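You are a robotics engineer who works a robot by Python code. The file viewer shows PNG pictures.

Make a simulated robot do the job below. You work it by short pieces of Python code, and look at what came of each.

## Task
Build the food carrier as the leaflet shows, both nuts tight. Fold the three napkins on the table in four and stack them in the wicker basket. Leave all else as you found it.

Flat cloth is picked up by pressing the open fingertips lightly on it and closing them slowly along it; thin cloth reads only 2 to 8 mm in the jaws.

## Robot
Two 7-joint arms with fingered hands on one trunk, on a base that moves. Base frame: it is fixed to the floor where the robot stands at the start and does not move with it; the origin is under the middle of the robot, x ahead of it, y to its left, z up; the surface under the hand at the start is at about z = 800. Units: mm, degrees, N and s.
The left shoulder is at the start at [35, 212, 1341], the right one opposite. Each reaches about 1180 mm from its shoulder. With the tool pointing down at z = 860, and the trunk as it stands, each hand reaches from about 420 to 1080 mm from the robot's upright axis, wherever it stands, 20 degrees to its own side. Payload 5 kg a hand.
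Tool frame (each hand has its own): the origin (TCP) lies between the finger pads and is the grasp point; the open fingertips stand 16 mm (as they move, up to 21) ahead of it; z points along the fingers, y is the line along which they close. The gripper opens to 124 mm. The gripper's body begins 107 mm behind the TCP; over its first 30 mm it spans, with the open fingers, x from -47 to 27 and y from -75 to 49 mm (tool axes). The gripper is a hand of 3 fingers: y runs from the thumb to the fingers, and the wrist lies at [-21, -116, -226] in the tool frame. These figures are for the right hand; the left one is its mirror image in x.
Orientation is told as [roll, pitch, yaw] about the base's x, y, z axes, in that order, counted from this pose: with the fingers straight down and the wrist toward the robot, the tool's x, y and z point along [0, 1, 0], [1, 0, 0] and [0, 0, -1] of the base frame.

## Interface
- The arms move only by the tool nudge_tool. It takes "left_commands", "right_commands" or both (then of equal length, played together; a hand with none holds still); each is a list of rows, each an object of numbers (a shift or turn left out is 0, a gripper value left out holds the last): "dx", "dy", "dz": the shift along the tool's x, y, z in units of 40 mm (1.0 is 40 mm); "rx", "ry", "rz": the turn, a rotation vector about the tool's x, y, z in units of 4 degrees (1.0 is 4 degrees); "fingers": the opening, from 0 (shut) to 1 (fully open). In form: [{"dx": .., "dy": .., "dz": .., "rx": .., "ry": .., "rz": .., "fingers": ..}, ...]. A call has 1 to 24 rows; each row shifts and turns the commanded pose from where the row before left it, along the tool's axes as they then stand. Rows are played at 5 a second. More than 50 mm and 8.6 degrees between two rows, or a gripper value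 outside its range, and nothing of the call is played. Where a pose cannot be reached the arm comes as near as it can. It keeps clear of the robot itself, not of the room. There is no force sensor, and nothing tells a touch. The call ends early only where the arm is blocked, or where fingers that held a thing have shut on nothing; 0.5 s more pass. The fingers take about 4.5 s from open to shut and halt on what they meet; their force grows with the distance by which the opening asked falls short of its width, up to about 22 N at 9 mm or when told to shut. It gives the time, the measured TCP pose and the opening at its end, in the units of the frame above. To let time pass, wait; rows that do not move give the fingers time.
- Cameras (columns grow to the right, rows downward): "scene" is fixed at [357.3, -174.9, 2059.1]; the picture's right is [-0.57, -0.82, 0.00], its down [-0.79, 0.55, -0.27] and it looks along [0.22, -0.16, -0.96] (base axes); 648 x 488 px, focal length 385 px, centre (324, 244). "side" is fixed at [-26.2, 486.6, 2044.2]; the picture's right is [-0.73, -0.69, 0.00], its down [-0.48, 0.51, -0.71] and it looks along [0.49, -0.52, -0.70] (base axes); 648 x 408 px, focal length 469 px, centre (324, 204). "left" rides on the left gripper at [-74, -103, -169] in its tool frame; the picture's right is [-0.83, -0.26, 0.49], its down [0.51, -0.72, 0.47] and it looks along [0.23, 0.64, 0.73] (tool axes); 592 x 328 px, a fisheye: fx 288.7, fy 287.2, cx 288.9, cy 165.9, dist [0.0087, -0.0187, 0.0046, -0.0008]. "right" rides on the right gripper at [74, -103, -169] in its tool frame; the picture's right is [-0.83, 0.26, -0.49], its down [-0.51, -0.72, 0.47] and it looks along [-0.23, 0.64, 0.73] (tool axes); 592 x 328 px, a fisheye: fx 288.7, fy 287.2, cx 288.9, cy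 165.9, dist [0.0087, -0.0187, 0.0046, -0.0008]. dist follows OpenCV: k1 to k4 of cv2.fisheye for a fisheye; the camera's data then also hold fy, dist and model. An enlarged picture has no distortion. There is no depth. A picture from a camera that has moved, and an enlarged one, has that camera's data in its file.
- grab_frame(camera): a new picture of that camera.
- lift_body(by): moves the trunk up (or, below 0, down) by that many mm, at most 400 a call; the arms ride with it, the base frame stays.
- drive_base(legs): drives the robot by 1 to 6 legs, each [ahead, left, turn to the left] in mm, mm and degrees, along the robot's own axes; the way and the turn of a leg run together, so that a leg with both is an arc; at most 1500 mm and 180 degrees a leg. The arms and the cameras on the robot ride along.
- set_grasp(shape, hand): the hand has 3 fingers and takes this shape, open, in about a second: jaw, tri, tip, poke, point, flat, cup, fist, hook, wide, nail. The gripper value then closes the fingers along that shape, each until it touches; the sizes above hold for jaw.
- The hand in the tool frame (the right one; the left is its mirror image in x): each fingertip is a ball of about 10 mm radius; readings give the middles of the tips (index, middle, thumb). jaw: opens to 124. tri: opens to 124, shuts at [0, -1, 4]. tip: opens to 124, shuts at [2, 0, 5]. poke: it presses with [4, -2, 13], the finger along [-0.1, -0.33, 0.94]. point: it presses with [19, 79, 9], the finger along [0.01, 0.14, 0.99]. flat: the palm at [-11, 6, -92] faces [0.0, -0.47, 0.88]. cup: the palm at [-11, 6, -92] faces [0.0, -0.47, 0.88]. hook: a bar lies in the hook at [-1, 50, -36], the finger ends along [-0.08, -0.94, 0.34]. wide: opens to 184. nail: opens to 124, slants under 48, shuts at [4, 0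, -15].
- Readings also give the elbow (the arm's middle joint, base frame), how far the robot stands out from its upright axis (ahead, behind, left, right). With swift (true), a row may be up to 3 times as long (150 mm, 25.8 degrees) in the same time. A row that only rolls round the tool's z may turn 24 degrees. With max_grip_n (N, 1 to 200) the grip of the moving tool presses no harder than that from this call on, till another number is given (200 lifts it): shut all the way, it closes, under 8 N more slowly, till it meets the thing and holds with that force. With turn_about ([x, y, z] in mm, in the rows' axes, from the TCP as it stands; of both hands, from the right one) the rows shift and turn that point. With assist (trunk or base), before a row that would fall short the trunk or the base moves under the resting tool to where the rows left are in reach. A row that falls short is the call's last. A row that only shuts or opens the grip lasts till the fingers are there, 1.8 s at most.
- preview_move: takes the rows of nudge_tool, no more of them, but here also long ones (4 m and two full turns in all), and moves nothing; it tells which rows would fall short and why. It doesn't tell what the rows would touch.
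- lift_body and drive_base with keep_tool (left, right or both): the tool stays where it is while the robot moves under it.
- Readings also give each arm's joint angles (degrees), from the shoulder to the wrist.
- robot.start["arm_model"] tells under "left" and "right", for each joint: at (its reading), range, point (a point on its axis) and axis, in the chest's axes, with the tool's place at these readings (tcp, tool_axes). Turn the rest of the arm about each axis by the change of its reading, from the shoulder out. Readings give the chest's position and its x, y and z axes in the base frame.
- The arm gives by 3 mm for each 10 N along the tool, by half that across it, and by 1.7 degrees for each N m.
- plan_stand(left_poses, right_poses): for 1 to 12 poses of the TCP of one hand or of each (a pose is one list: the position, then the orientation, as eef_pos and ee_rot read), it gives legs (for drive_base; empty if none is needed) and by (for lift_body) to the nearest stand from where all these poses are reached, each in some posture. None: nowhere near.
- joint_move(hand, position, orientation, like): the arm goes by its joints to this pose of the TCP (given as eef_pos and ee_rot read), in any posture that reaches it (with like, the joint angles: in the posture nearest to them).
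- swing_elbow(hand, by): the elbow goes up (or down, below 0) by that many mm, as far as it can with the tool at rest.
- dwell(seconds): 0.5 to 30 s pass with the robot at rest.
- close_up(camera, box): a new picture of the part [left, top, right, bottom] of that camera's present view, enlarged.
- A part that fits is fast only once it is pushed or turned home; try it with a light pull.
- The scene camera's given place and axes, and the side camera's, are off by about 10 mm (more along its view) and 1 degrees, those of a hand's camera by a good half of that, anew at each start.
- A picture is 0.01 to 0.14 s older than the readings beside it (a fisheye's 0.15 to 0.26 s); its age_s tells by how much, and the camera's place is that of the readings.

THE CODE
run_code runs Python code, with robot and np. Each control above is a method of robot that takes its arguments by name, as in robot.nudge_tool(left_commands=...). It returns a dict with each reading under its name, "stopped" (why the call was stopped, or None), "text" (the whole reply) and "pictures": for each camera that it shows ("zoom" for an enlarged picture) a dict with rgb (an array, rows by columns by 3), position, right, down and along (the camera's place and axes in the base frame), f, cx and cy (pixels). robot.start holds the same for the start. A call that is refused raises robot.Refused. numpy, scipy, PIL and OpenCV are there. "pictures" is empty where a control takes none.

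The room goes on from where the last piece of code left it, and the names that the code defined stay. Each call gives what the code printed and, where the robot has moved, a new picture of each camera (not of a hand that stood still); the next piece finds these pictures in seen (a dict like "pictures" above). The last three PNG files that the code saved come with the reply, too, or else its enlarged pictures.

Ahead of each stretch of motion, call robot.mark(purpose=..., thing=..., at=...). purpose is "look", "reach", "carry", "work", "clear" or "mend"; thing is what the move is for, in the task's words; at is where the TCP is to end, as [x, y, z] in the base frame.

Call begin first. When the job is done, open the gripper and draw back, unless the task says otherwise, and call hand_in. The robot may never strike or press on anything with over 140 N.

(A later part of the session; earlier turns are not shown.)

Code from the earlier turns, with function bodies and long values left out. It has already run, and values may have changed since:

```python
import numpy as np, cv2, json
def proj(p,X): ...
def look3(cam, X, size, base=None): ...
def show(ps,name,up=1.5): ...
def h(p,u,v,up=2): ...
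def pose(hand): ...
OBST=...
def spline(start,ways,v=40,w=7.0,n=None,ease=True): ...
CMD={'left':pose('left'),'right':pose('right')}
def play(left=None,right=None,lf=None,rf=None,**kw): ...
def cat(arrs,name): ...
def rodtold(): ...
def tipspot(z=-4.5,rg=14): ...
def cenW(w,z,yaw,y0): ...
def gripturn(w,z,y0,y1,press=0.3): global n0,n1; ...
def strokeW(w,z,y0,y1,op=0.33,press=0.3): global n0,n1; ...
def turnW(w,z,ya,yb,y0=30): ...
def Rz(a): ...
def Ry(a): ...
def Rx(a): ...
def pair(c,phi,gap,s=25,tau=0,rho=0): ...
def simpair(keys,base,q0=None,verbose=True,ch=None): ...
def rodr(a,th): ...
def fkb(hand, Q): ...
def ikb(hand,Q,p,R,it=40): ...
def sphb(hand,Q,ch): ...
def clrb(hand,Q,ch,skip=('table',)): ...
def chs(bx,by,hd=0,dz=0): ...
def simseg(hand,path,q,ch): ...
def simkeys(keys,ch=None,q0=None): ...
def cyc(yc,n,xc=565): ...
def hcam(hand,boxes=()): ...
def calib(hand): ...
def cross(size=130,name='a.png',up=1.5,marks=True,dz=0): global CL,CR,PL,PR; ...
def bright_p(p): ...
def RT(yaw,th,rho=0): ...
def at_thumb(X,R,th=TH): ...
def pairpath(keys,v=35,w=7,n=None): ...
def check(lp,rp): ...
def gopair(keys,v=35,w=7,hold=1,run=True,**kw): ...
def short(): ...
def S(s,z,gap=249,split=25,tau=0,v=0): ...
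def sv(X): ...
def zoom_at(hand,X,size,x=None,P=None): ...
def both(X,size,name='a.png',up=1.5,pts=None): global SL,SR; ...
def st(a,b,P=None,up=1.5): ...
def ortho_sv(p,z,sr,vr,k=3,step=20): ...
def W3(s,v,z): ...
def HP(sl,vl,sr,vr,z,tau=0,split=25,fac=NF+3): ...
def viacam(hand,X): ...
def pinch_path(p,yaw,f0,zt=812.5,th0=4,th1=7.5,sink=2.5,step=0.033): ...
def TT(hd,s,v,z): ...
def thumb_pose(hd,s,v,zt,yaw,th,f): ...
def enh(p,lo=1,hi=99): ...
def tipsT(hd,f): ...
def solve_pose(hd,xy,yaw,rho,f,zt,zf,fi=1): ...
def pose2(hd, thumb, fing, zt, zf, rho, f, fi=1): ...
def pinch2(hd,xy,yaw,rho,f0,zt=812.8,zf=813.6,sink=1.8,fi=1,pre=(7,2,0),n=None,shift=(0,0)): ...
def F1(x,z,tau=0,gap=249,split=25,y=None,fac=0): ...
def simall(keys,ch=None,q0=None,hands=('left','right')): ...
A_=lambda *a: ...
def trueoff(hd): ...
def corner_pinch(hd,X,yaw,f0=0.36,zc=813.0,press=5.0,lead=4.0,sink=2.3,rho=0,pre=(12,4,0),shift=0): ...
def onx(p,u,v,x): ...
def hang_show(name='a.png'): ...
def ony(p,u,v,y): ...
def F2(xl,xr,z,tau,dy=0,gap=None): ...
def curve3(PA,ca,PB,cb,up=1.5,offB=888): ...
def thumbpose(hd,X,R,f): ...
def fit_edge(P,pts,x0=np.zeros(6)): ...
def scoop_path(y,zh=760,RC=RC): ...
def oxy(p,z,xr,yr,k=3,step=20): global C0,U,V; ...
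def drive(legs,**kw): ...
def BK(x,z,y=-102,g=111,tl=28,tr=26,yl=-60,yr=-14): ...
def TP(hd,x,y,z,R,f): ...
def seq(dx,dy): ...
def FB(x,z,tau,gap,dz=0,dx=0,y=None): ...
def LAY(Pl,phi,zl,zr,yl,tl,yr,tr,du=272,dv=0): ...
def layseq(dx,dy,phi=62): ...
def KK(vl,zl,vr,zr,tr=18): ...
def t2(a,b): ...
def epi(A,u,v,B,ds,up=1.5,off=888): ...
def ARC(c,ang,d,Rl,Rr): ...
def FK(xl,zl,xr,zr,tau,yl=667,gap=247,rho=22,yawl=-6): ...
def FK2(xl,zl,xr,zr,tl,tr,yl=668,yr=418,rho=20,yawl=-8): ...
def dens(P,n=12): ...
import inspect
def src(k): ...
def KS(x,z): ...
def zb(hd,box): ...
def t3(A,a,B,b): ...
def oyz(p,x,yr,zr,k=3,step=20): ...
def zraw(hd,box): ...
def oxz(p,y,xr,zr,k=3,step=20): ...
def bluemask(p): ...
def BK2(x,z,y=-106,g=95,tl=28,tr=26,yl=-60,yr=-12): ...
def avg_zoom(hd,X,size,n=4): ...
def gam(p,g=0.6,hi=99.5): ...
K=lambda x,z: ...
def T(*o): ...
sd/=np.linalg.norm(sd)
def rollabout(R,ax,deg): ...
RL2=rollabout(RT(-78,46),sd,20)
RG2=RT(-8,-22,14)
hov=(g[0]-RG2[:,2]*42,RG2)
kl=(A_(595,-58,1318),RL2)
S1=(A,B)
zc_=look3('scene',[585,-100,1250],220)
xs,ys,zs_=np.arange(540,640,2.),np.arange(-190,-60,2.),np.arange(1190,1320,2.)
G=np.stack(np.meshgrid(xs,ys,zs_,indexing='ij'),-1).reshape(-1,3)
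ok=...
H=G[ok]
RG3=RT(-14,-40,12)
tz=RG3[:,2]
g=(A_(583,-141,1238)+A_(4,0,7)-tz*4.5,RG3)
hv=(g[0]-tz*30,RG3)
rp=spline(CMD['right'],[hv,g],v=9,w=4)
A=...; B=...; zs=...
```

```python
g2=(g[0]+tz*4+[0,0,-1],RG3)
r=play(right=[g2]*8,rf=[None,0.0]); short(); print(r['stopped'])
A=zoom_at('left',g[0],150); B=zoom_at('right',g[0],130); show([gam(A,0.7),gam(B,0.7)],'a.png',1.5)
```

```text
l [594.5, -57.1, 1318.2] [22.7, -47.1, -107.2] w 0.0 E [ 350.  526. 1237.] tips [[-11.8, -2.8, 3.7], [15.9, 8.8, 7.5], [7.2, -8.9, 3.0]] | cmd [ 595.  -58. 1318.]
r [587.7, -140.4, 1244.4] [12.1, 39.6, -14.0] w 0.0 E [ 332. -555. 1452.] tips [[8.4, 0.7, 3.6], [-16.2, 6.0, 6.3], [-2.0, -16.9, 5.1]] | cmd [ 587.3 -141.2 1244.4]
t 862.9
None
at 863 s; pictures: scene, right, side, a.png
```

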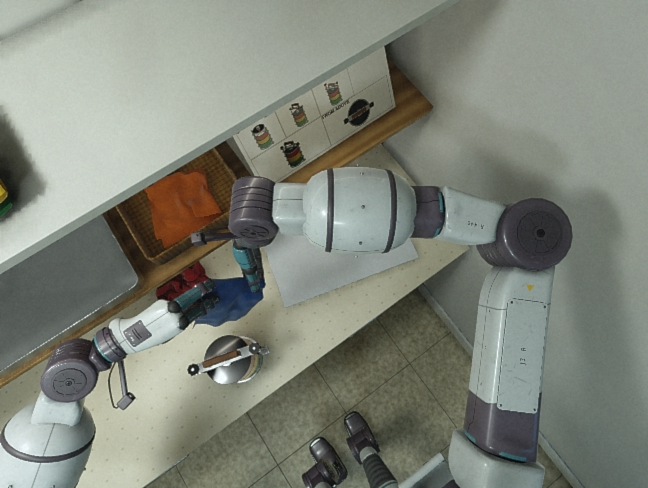

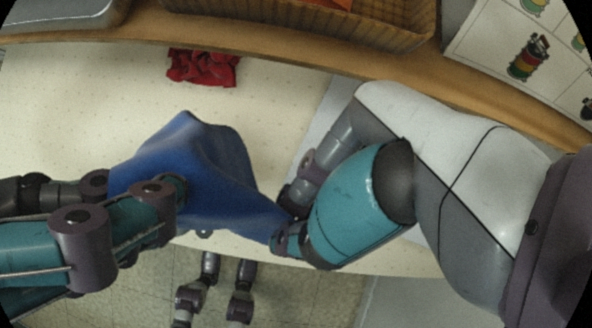

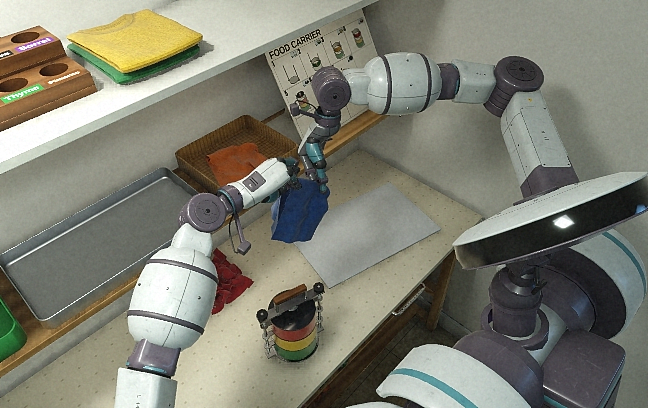

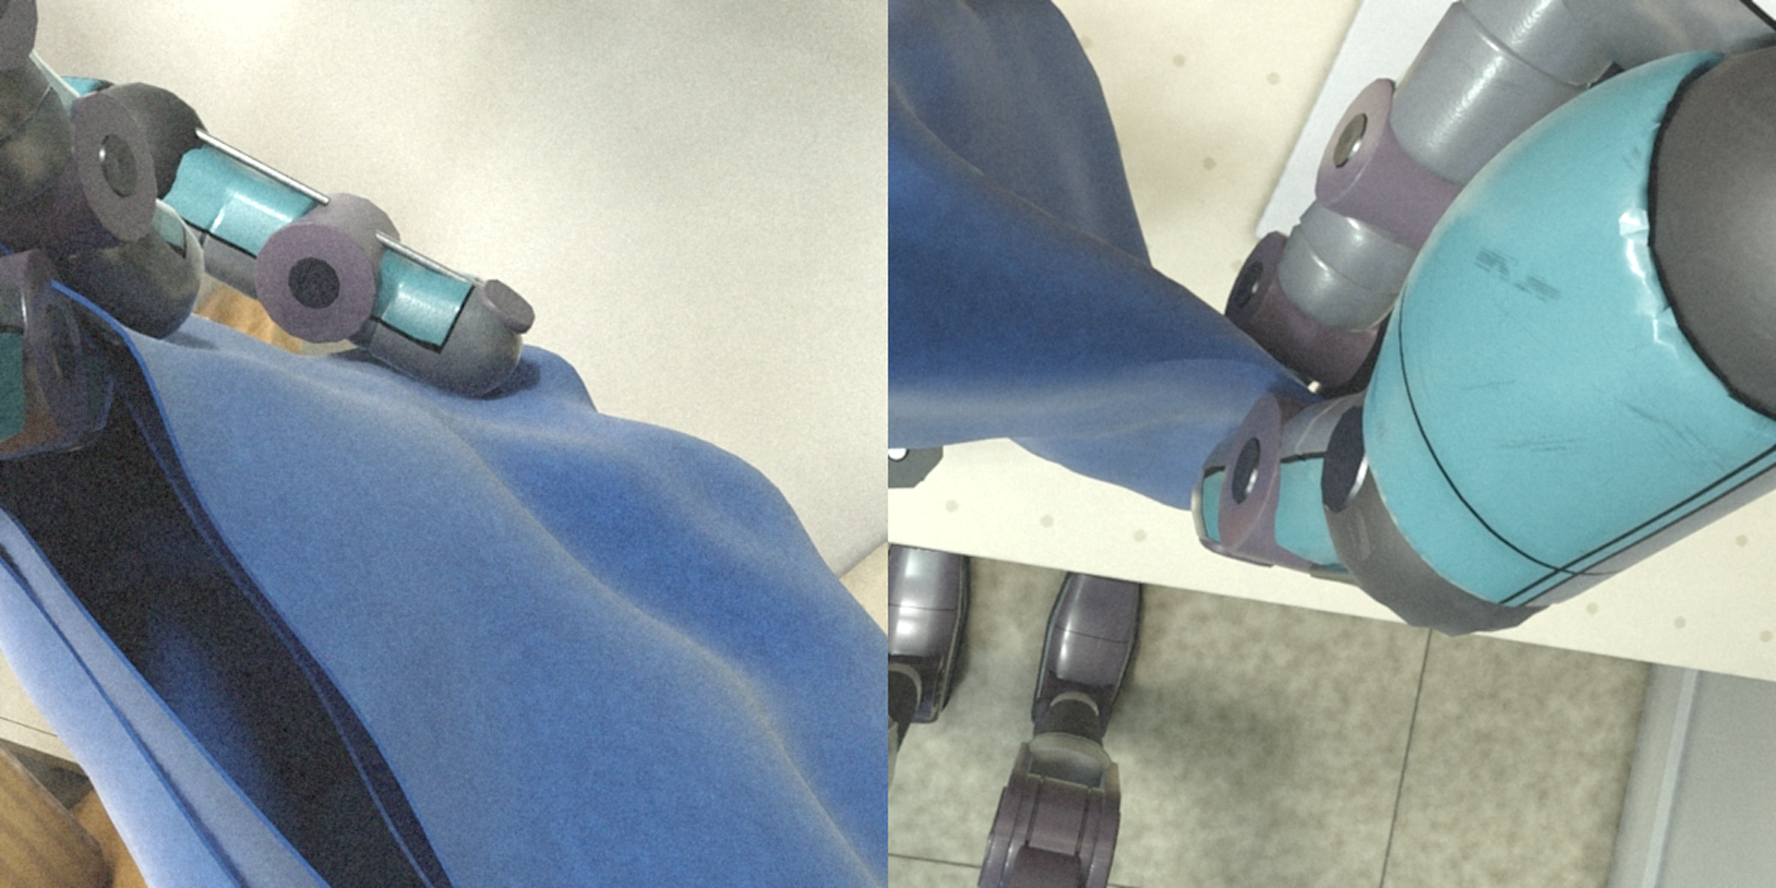

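```python
n1=((A_(602,-56,1320),rollabout(RT(-72,40),sd,10)),(A_(597,-152,1274),RT(-13,-12,8)))
n2=BK2(625,1326,y=-104,g=104)
robot.mark(purpose='carry',thing='blue napkin',at=[625,-156,1318])
lp,rp=pairpath([n1,n2],v=14,w=5); print([round(np.linalg.norm(a[0]-b[0])) for a,b in zip(lp,rp)])
gopair([n1,n2],v=14,w=5,hold=5)
A=zb('left',[190,318,450,328]); B=zb('right',[50,130,310,328]); show([gam(A,0.7),gam(B,0.7)],'a.png',1.5); S1=(A,B)
zs=look3('side',[625,-80,1250],300); zc_=look3('scene',[625,-100,1250],260); show([bright_p(zc_),bright_p(zs)],'b.png',1.3)
```

```text
[111, 110, 109, 108, 108, 107, 106, 105, 105, 104, 104, 104, 104, 104, 104]
rows 15
L err   0 clr  120 upshelf @14/15 mg  26 j4 q [128, 49, -102, 116, 91, -25, 17] E [336, 532, 1471]
R err   0 clr   60 upshelf @0/15 mg  12 j4 q [136, 48, -105, 131, 47, -87, 96] E [301, -559, 1512]
l [624.4, -52.3, 1326.9] [0.1, -28.1, -60.1] w 0.0 E [ 333.  531. 1482.] tips [[-11.8, -2.8, 3.7], [15.9, 8.8, 7.5], [7.3, -7.4, 2.5]] | cmd [ 625.  -52. 1326.]
r [625.4, -154.2, 1318.2] [-0.2, -26.3, -11.9] w 0.0 E [ 304. -557. 1511.] tips [[8.4, 0.7, 3.6], [-16.0, 5.4, 5.1], [-1.8, -16.8, 4.6]] | cmd [ 625. -156. 1318.]
t 867.3
at 868 s; pictures: scene, right, left, side, a.png, b.png
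```

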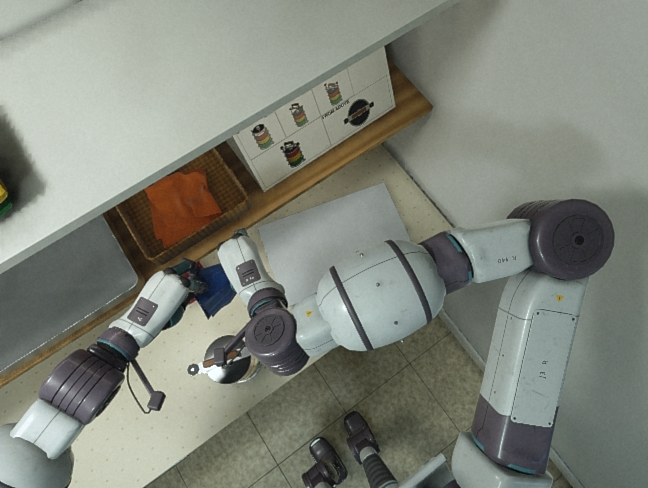

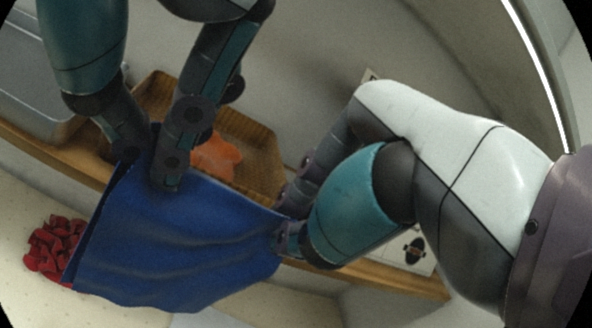

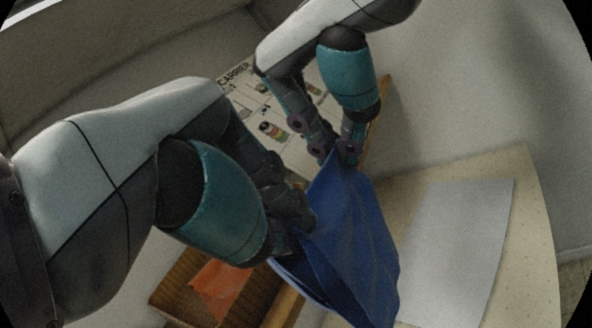

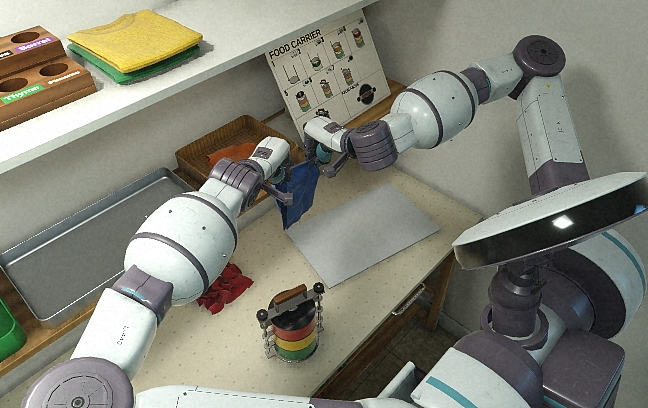

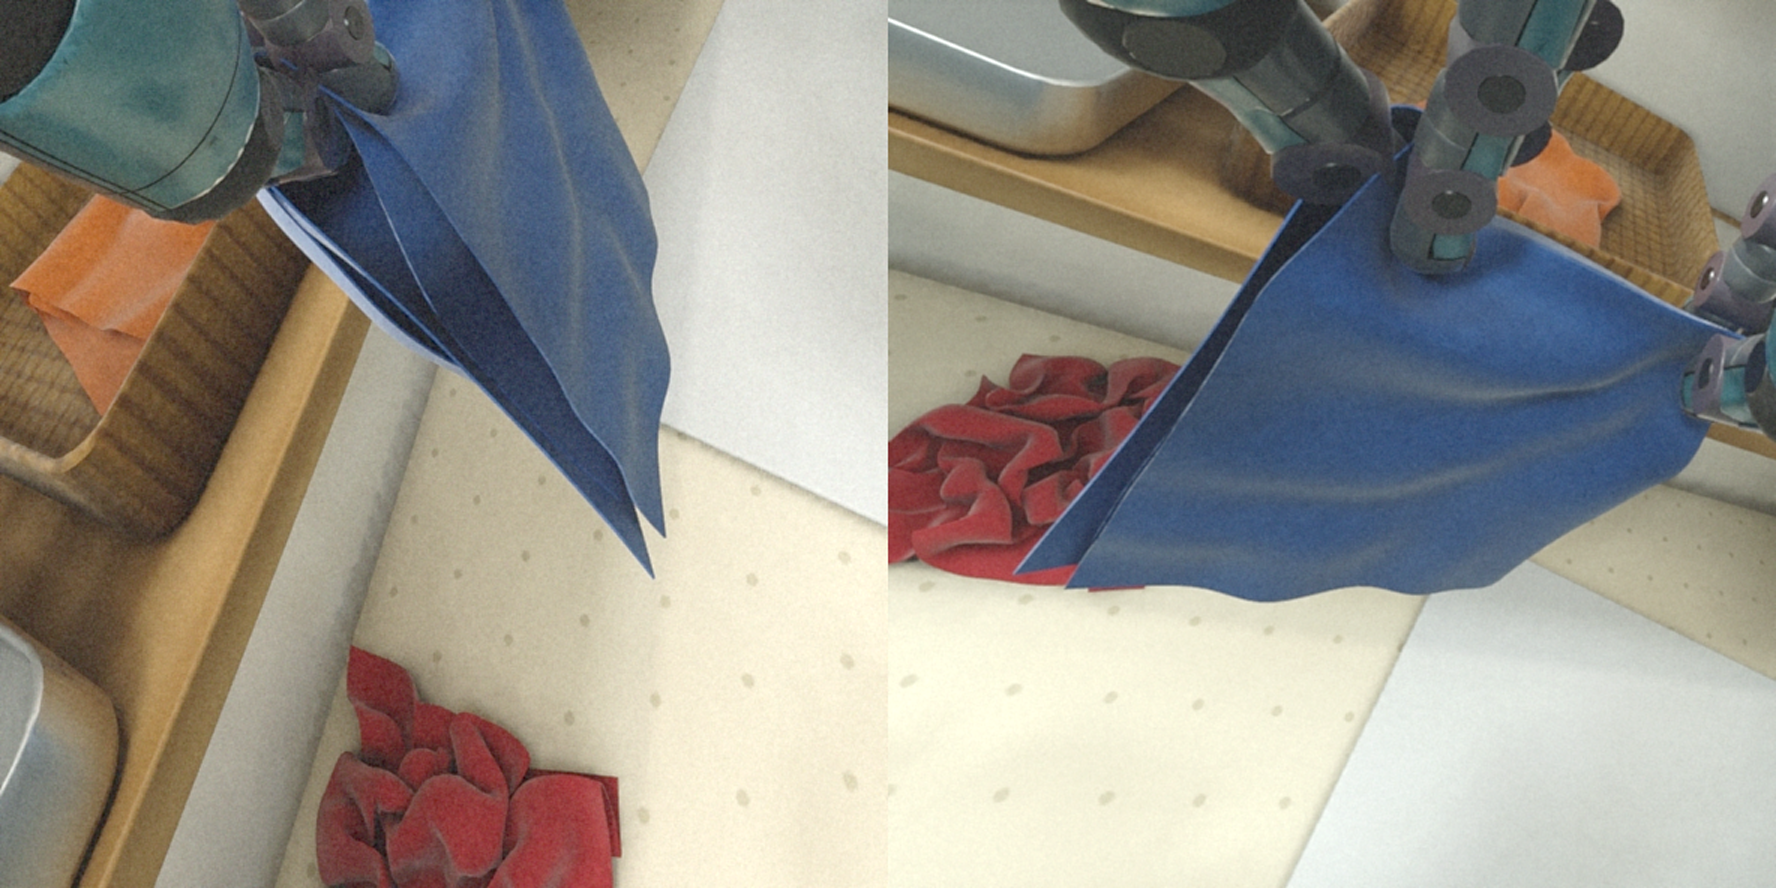

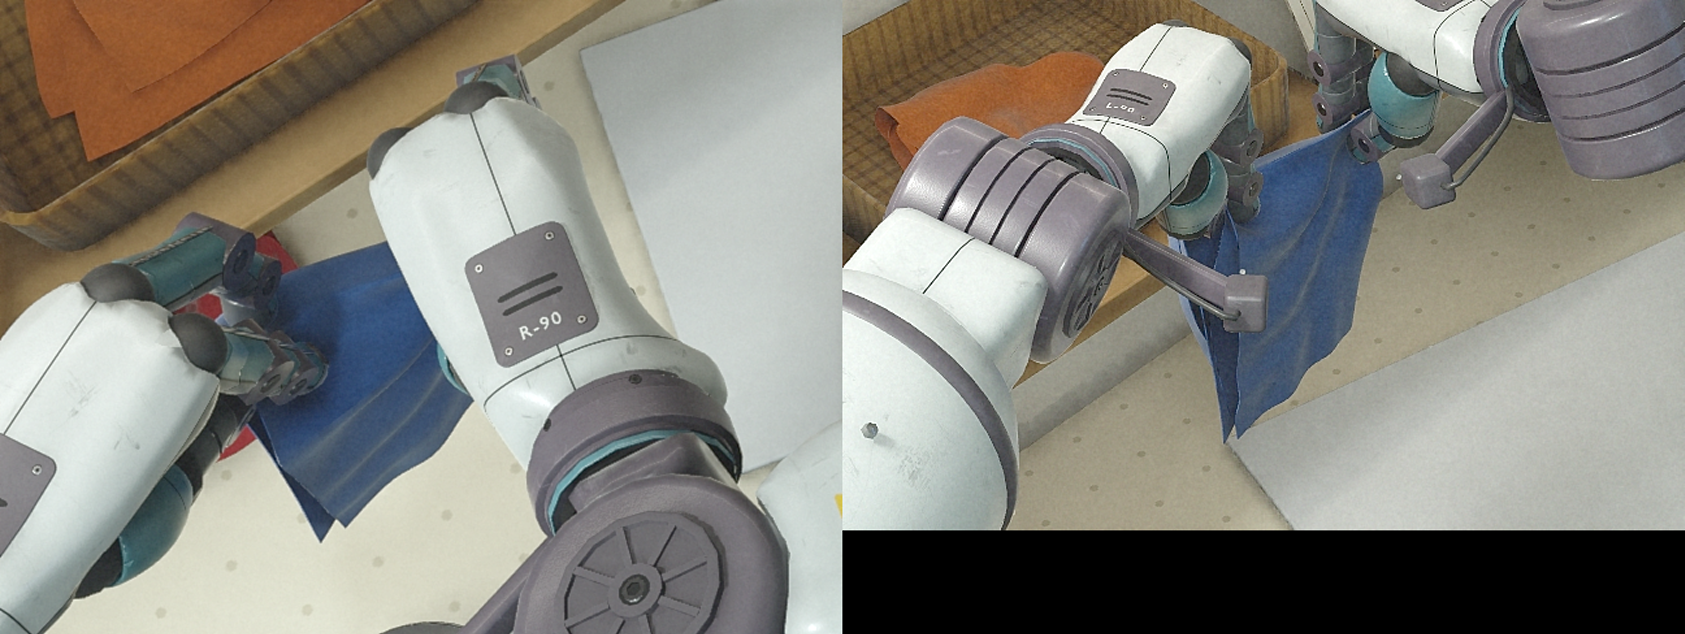

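```python
K=lambda x,z:BK2(x,z,y=-104,g=102)
robot.mark(purpose='carry',thing='blue napkin',at=[908,-155,1232])
gopair([K(650,1305),K(680,1280),K(760,1274),K(805,1266),K(840,1247),K(875,1242),K(908,1240)],v=18,hold=2)
z2=look3('side',[860,-100,1210],340)
Aw=zb('left',[200,318,500,328]); Bw=zb('right',[0,200,330,328])
cat([oxy(Aw,1196,(750,990),(-240,50),k=3),oxy(Bw,1196,(750,990),(-240,50),k=3)],'a.png')
show([gam(Aw,0.7),gam(Bw,0.7)],'b.png',1.5)
```

```text
rows 19
L err   0 clr   39 wallB   @18/19 mg  28 j4 q [106, 28, -85, 65, 122, -36, -38] E [457, 385, 1348]
R err   0 clr   58 basket  @18/19 mg  13 j4 q [122, 32, -109, 89, 40, -63, 87] E [409, -457, 1450]
l [907.3, -52.7, 1239.9] [0.0, -28.1, -59.9] w 0.0 E [ 456.  387. 1347.] tips [[-11.8, -2.8, 3.7], [15.9, 8.8, 7.5], [7.3, -7.4, 2.5]] | cmd [ 908.  -53. 1240.]
r [908.1, -154.2, 1232.0] [-0.2, -26.1, -12.0] w 0.0 E [ 410. -456. 1451.] tips [[8.1, -1.3, 3.7], [-15.9, 4.5, 6.1], [-4.7, -16.3, 4.2]] | cmd [ 908. -155. 1232.]
t 872.2
at 872 s; pictures: scene, right, left, side, a.png, b.png
```

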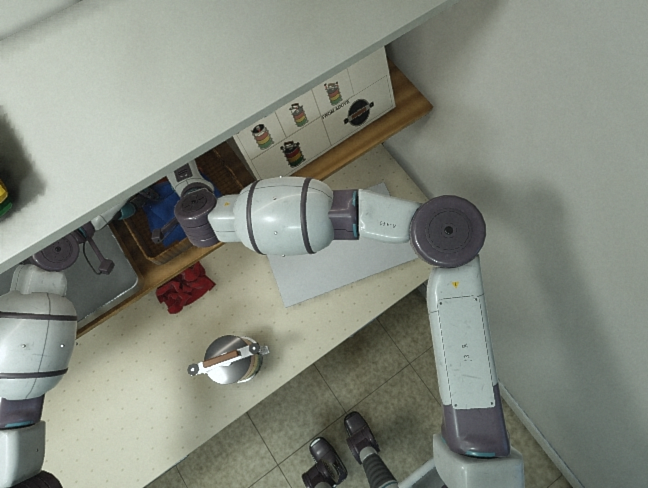

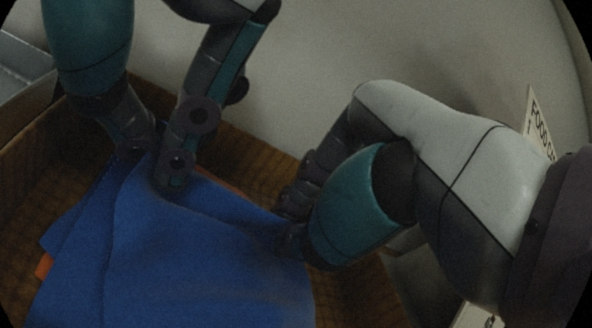

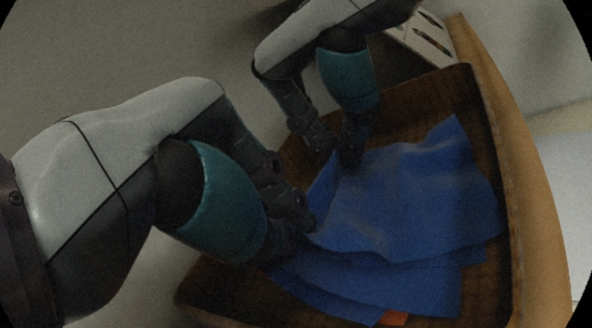

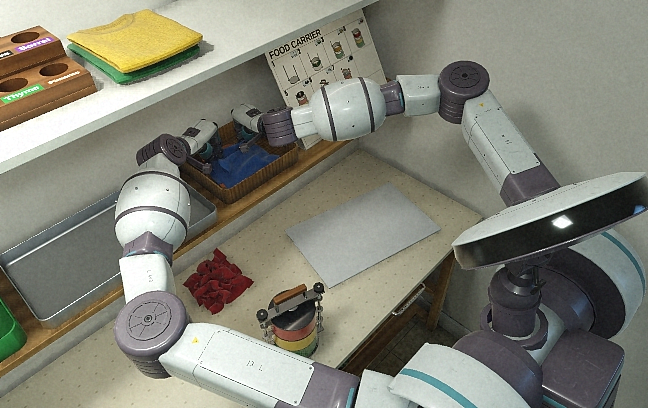

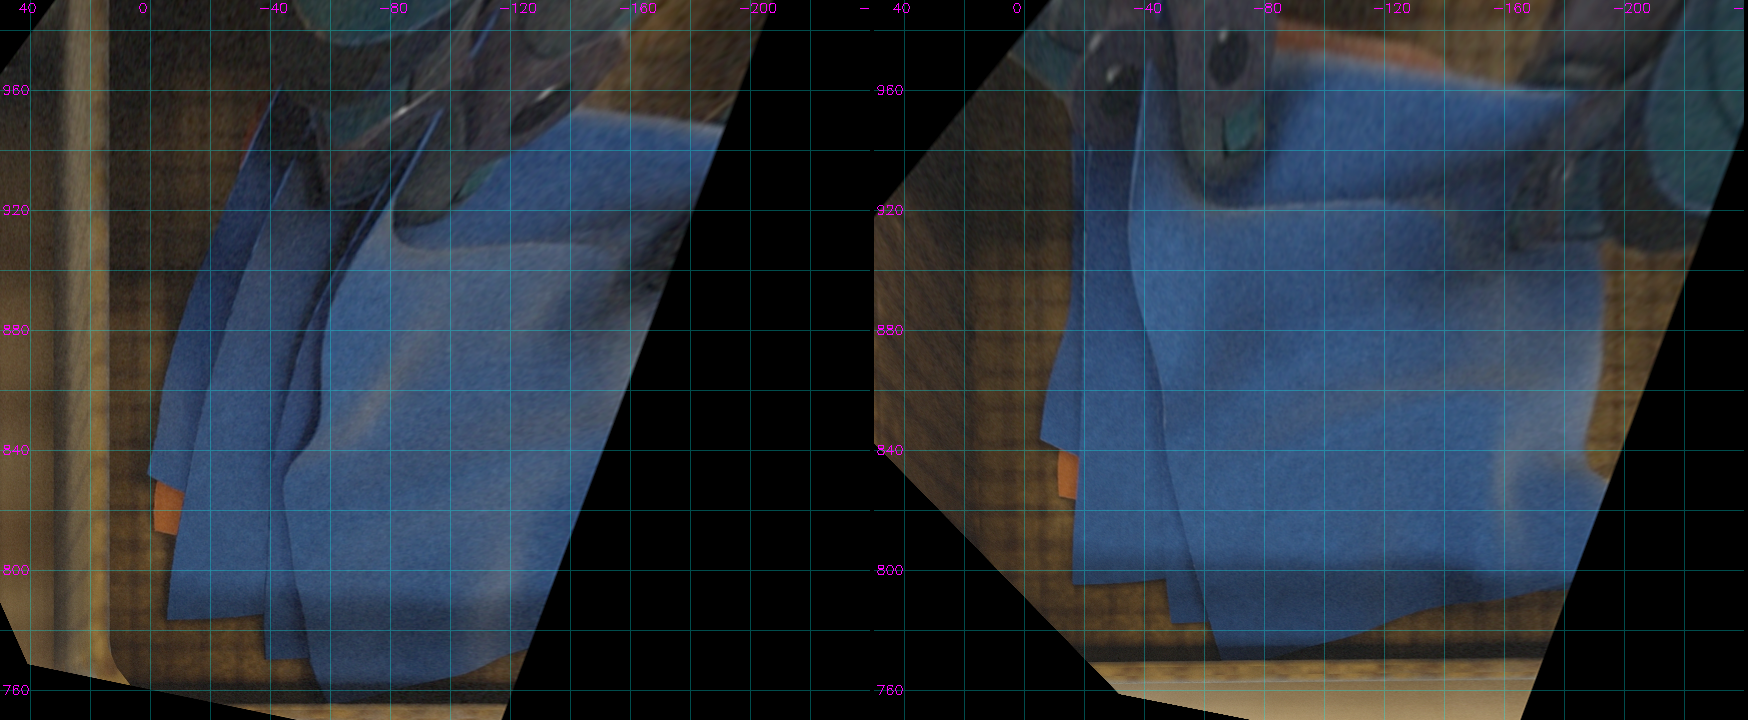

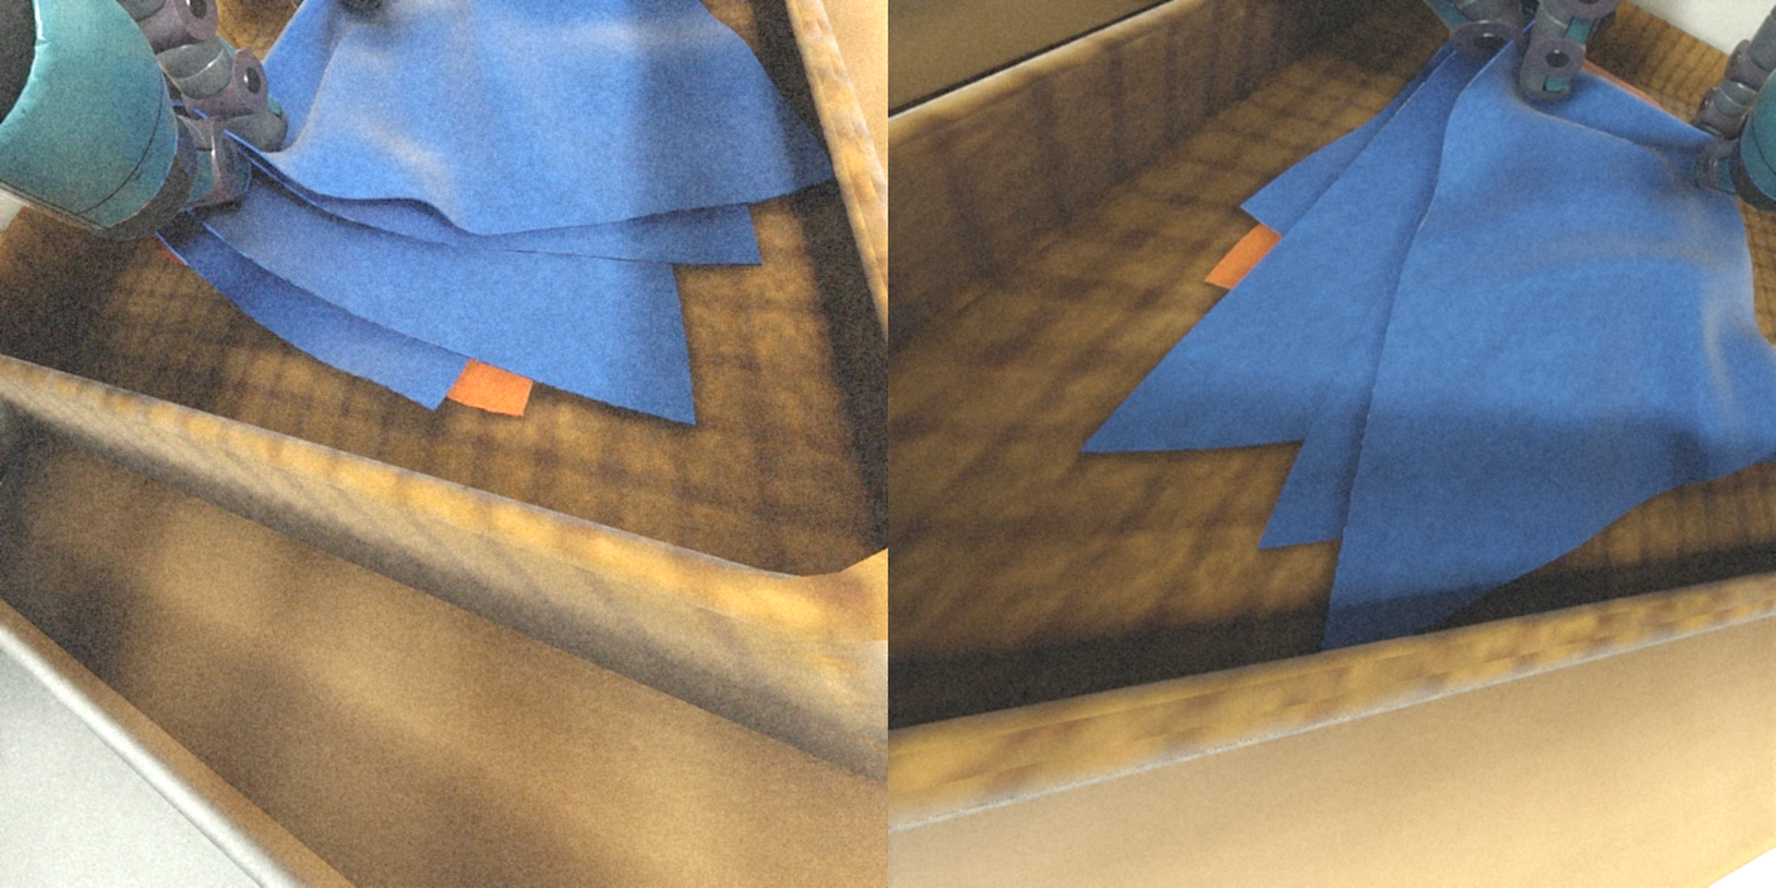

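```python
def K2(x,z,tl,tr,yl): return BK2(x,z,y=-104,g=102,tl=tl,tr=tr,yl=yl)
up=[K2(915,1285,30,28,-65),K2(930,1330,35,33,-72),K2(942,1358,38,36,-76)]
dn=[K2(936,1342,38,36,-76),K2(910,1322,36,33,-73),K2(870,1296,33,27,-69),K2(830,1268,30,19,-65),K2(808,1247,28,12,-62)]
simall([('u%d'%i,k) for i,k in enumerate(up)]+[('d%d'%i,k) for i,k in enumerate(dn)])
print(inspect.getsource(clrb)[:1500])
```

```text
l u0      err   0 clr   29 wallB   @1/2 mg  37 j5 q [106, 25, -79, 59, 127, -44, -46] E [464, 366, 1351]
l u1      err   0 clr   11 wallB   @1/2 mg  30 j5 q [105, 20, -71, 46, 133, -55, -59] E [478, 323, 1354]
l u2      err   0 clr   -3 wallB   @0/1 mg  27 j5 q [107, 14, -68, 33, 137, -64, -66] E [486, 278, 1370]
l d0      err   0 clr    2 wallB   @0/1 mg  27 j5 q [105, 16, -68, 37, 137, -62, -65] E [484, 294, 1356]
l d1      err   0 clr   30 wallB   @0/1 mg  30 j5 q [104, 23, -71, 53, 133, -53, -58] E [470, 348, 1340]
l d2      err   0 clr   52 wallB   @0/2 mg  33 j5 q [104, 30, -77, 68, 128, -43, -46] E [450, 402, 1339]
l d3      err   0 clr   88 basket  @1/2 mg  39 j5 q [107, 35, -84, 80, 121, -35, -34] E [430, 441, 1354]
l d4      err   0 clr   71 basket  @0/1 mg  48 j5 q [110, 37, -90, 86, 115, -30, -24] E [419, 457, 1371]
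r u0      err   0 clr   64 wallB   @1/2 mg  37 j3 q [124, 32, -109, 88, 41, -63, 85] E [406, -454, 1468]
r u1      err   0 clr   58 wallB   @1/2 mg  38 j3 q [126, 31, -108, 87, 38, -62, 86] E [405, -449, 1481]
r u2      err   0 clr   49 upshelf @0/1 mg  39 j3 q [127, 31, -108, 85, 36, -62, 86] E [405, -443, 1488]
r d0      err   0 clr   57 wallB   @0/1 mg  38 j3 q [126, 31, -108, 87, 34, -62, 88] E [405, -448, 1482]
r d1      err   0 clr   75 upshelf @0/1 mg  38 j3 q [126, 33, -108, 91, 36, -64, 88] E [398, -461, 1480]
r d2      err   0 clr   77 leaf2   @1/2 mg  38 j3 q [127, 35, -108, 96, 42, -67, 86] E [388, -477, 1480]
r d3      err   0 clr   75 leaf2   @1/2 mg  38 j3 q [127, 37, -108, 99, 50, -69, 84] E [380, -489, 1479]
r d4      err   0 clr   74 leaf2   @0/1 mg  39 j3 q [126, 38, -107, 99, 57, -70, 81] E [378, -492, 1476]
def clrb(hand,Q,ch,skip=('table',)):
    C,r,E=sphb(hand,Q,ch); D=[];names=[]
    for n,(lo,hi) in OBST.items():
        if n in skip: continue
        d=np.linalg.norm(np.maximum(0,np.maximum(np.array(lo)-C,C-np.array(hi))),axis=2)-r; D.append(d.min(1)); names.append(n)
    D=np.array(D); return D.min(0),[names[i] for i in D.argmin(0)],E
at 872 s; pictures: none, as the robot has not moved
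```

```python
print({k:OBST[k] for k in OBST if k in('wallB','upshelf','basket')})
for yl,tl,lean in((-60,28,0),(-60,30,-15),(-65,32,-20),(-70,32,-25),(-55,35,-15)):
    RL=rollabout(RT(yl,tl),[0,1,0],lean); print(yl,tl,lean,end=' ')
    simall([('u',((A_(945,-53,1355),RL),None))],hands=('left',))
```

```text
{'upshelf': ([676, -790, 1598], [1000, 1500, 1620]), 'wallB': ([975, -2000, 0], [2000, 2000, 2500]), 'basket': ([746, -240, 1178], [988, 30, 1229])}
-60 28 0 l u       err   0 clr    1 wallB   @4/5 mg  39 j5 q [112, 21, -81, 50, 125, -47, -40] E [472, 330, 1403]
-60 30 -15 l u       err   0 clr   30 wallB   @4/5 mg  42 j5 q [108, 26, -79, 63, 120, -33, -48] E [460, 376, 1371]
-65 32 -20 l u       err   0 clr   35 wallB   @4/5 mg  40 j5 q [104, 26, -72, 61, 124, -36, -61] E [462, 371, 1344]
-70 32 -25 l u       err   0 clr   39 wallB   @5/6 mg  37 j5 q [102, 25, -68, 59, 126, -40, -72] E [465, 363, 1333]
-55 35 -15 l u       err   0 clr   37 wallB   @4/5 mg  43 j5 q [107, 29, -79, 68, 118, -23, -43] E [452, 395, 1358]
at 872 s; pictures: none, as the robot has not moved
```

```python
def K3(x,z,tl,tr,yl,lean,y=-100):
    a,b=BK2(x,z,y=y,g=102,tl=tl,tr=tr,yl=yl); return (a[0],rollabout(a[1],[0,1,0],lean)),b
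up=[K3(918,1285,29,28,-60,-6),K3(935,1330,30,33,-61,-13),K3(950,1360,31,37,-62,-18)]
robot.mark(purpose='mend',thing='blue napkin: lay it with the short half on top',at=[950,-151,1352])
gopair(up,v=16,w=4,hold=4)
A=zb('left',[190,318,450,328]); B=zb('right',[30,130,330,328]); show([gam(A,0.7),gam(B,0.7)],'a.png',1.5); S1=(A,B)
zs=look3('side',[900,-80,1240],300); show([bright_p(zs)],'b.png',1.3)
```

```text
rows 10
L err   0 clr   29 wallB   @9/10 mg  41 j5 q [106, 26, -75, 62, 122, -34, -55] E [461, 373, 1358]
R err   0 clr   45 wallB   @9/10 mg  37 j3 q [126, 30, -108, 84, 35, -61, 86] E [409, -437, 1487]
l [949.4, -48.5, 1360.7] [20.1, -38.2, -73.6] w 0.0 E [ 461.  373. 1355.] tips [[-11.8, -2.8, 3.7], [15.9, 8.8, 7.5], [7.3, -7.4, 2.5]] | cmd [ 950.  -49. 1360.]
r [950.0, -150.2, 1352.3] [0.2, -36.9, -12.4] w 0.0 E [ 410. -436. 1486.] tips [[8.1, -1.3, 3.7], [-15.9, 4.5, 6.1], [-4.7, -16.3, 4.2]] | cmd [ 950. -151. 1352.]
t 875.1
at 876 s; pictures: scene, right, left, side, a.png, b.png
```

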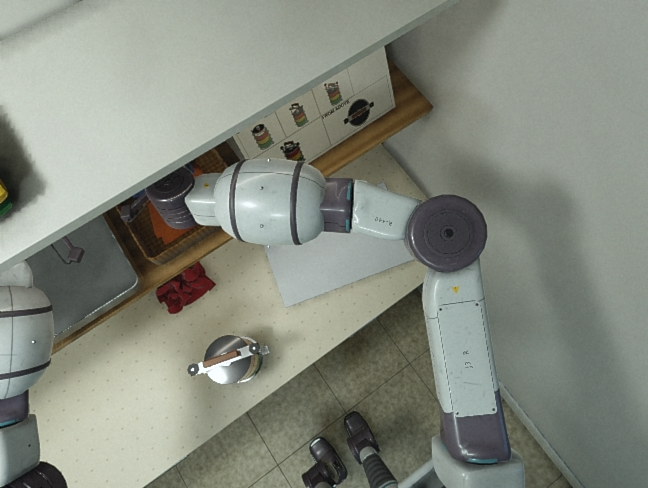

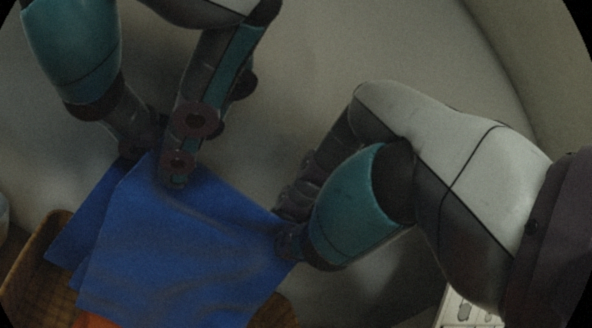

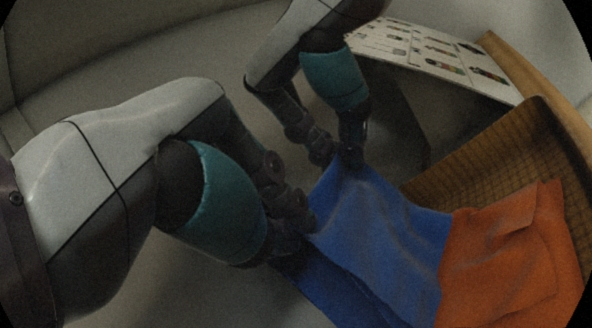

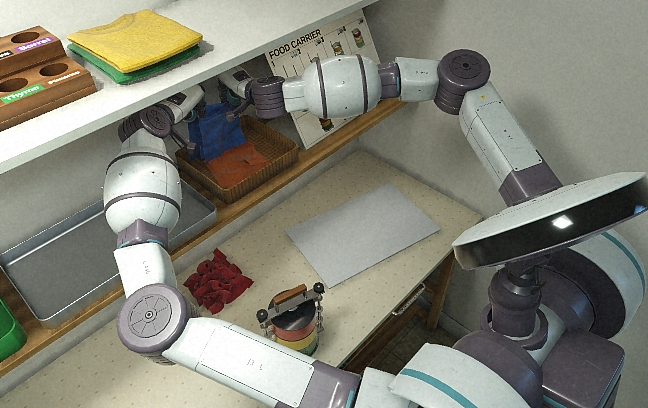

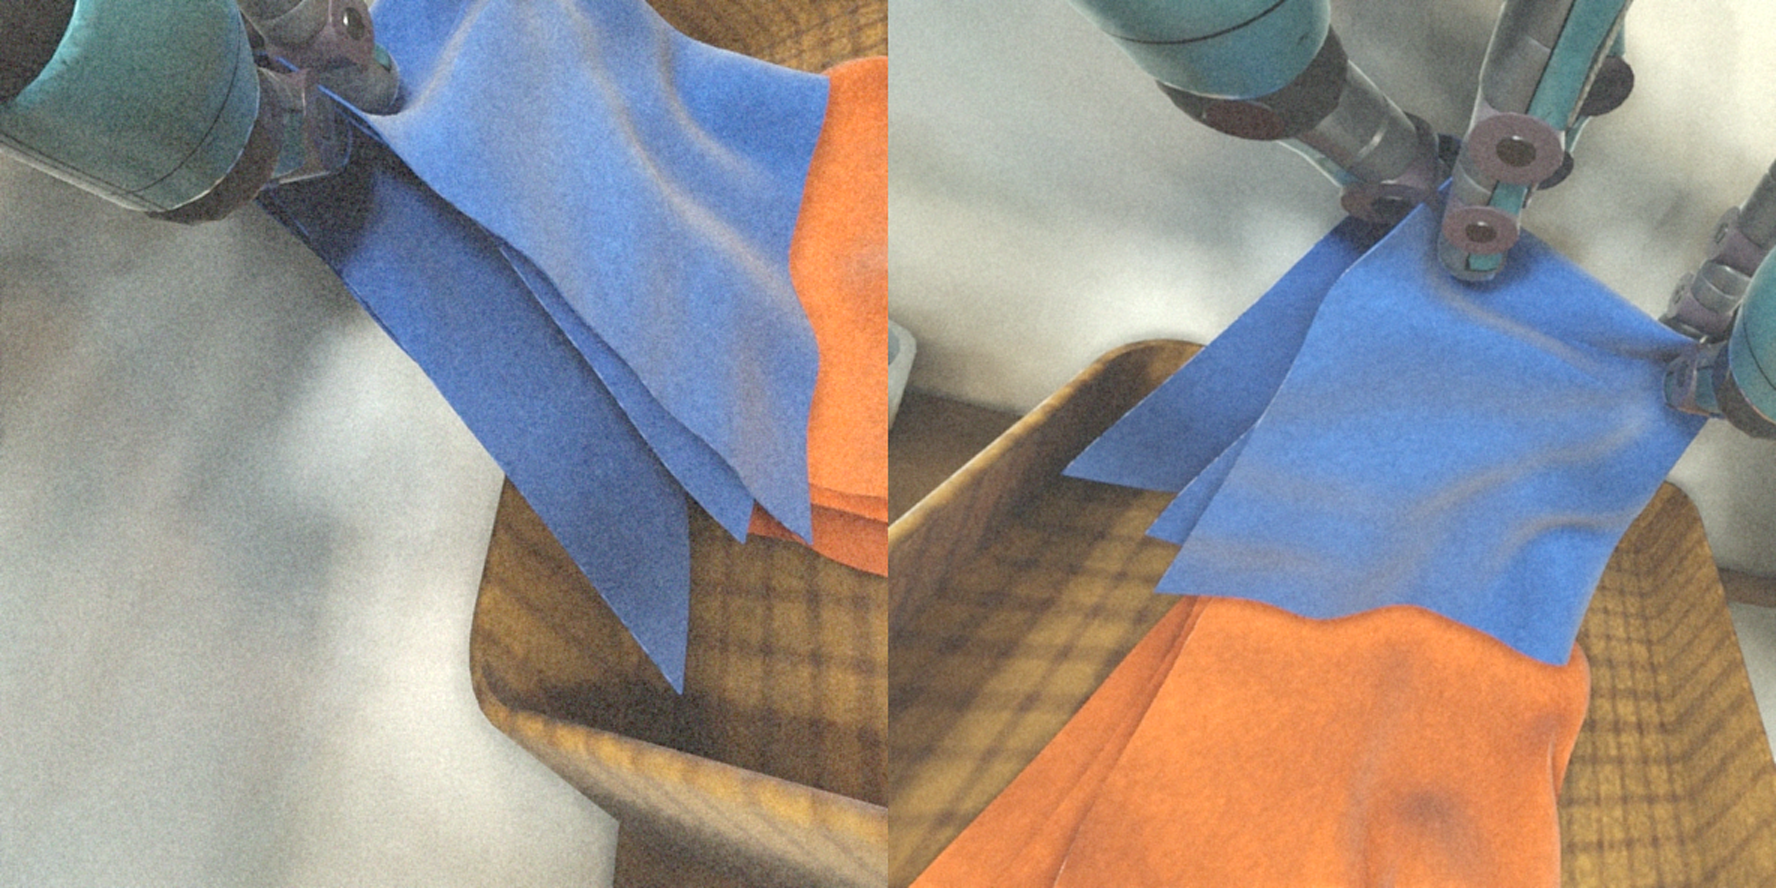

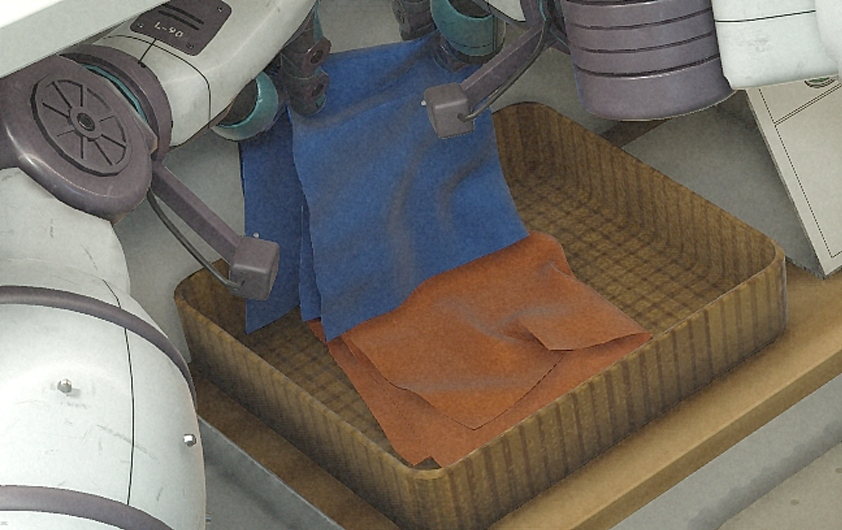

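```python
gp=pose('left')[0]+A_(0,-3,-6)
for a,b,c in(((811,543),(1157,592),(328,341)),((828,78),(1565,665),(529,236)),((682,695),(1062,473),(247,333)),((745,543),(1145,535),(302,320))):
    T(h(S1[0],*a,1.5),h(S1[1],b[0]-888,b[1],1.5),h(zs,*c,1.3))
for tr in(37,45,52):
    simall([('u%d'%tr,K3(950,1385,36,tr,-62,-18))])
```

```text
[ 926.8  -27.4 1200.7] [5.8, 5.2, 0.6] d from grip 157
[ 909.  -164.4 1212.4] [6.4, 7.3, 2.7] d from grip 186
[ 944.    11.9 1220.1] [6.4, 5.9, 0.7] d from grip 149
[ 929.9  -17.  1220.2] [6.5, 5.2, 1.5] d from grip 140
l u37     err   0 clr   31 wallB   @0/1 mg  39 j5 q [104, 26, -70, 61, 125, -34, -60] E [462, 372, 1345]
r u37     err   0 clr   30 upshelf @0/1 mg  39 j3 q [128, 30, -107, 83, 37, -61, 84] E [406, -435, 1497]
l u45     err   0 clr   31 wallB   @0/1 mg  39 j5 q [104, 26, -70, 61, 125, -34, -60] E [462, 372, 1345]
r u45     err   0 clr   51 wallB   @0/2 mg  38 j3 q [127, 31, -108, 86, 25, -63, 92] E [406, -443, 1486]
l u52     err   0 clr   31 wallB   @0/1 mg  39 j5 q [104, 26, -70, 61, 125, -34, -60] E [462, 372, 1345]
r u52     err   0 clr   49 wallB   @0/4 mg  37 j3 q [125, 31, -109, 89, 15, -65, 98] E [407, -447, 1475]
at 876 s; pictures: none, as the robot has not moved
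```

```python
robot.mark(purpose='carry',thing='blue napkin',at=[812,-158,1240])
top=K3(952,1384,35,45,-62,-18,y=-107)
gopair([top],v=10,w=4,hold=4)
Z=zb('right',[30,130,330,328]); zs=look3('side',[900,-80,1240],300)
dn=[K3(946,1362,34,43,-62,-17,y=-107),K3(922,1343,33,39,-62,-14,y=-107),K3(885,1312,31,31,-62,-9,y=-107),K3(845,1278,29,21,-62,-3,y=-107),K3(814,1250,28,12,-62,2,y=-107)]
gopair(dn,v=14,w=4,hold=2)
Aw=zb('left',[100,200,480,328]); Bw=zb('right',[60,60,420,328])
show([gam(Aw,0.7),gam(Bw,0.7)],'a.png',1.5)
z2=look3('side',[860,-100,1210],340); show([gam(Z,0.7),bright_p(z2)],'b.png',1.2)
```

```text
rows 4
L err   0 clr   29 wallB   @3/4 mg  40 j5 q [105, 25, -71, 60, 124, -34, -58] E [464, 366, 1351]
R err   0 clr   46 wallB   @0/4 mg  38 j3 q [126, 31, -108, 86, 25, -62, 92] E [404, -446, 1485]
l [951.6, -55.1, 1384.4] [21.4, -41.7, -75.3] w 0.0 E [ 464.  367. 1349.] tips [[-11.8, -2.8, 3.7], [15.9, 8.8, 7.5], [7.3, -7.4, 2.5]] | cmd [ 952.  -56. 1384.]
r [951.7, -157.0, 1376.7] [-0.2, -45.2, -11.9] w 0.0 E [ 405. -446. 1482.] tips [[8.1, -1.3, 3.7], [-15.9, 4.5, 6.1], [-4.7, -16.3, 4.2]] | cmd [ 952. -158. 1376.]
t 877.8
rows 16
L err   0 clr   29 wallB   @0/16 mg  40 j5 q [109, 36, -89, 84, 116, -32, -24] E [425, 447, 1369]
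R err   0 clr   55 wallB   @0/16 mg  39 j3 q [126, 38, -107, 98, 57, -70, 80] E [379, -492, 1473]
l [813.6, -55.7, 1250.6] [-1.6, -27.2, -61.1] w 0.0 E [ 423.  449. 1376.] tips [[-11.8, -2.8, 3.7], [15.9, 8.8, 7.5], [7.3, -7.4, 2.5]] | cmd [ 814.  -56. 1250.]
r [813.9, -156.9, 1241.9] [-0.1, -12.0, -11.9] w 0.0 E [ 379. -491. 1477.] tips [[8.1, -1.3, 3.7], [-15.9, 4.5, 6.1], [-4.7, -16.3, 4.2]] | cmd [ 814. -158. 1242.]
t 882.1
at 884 s; pictures: scene, right, left, side, a.png, b.png
```

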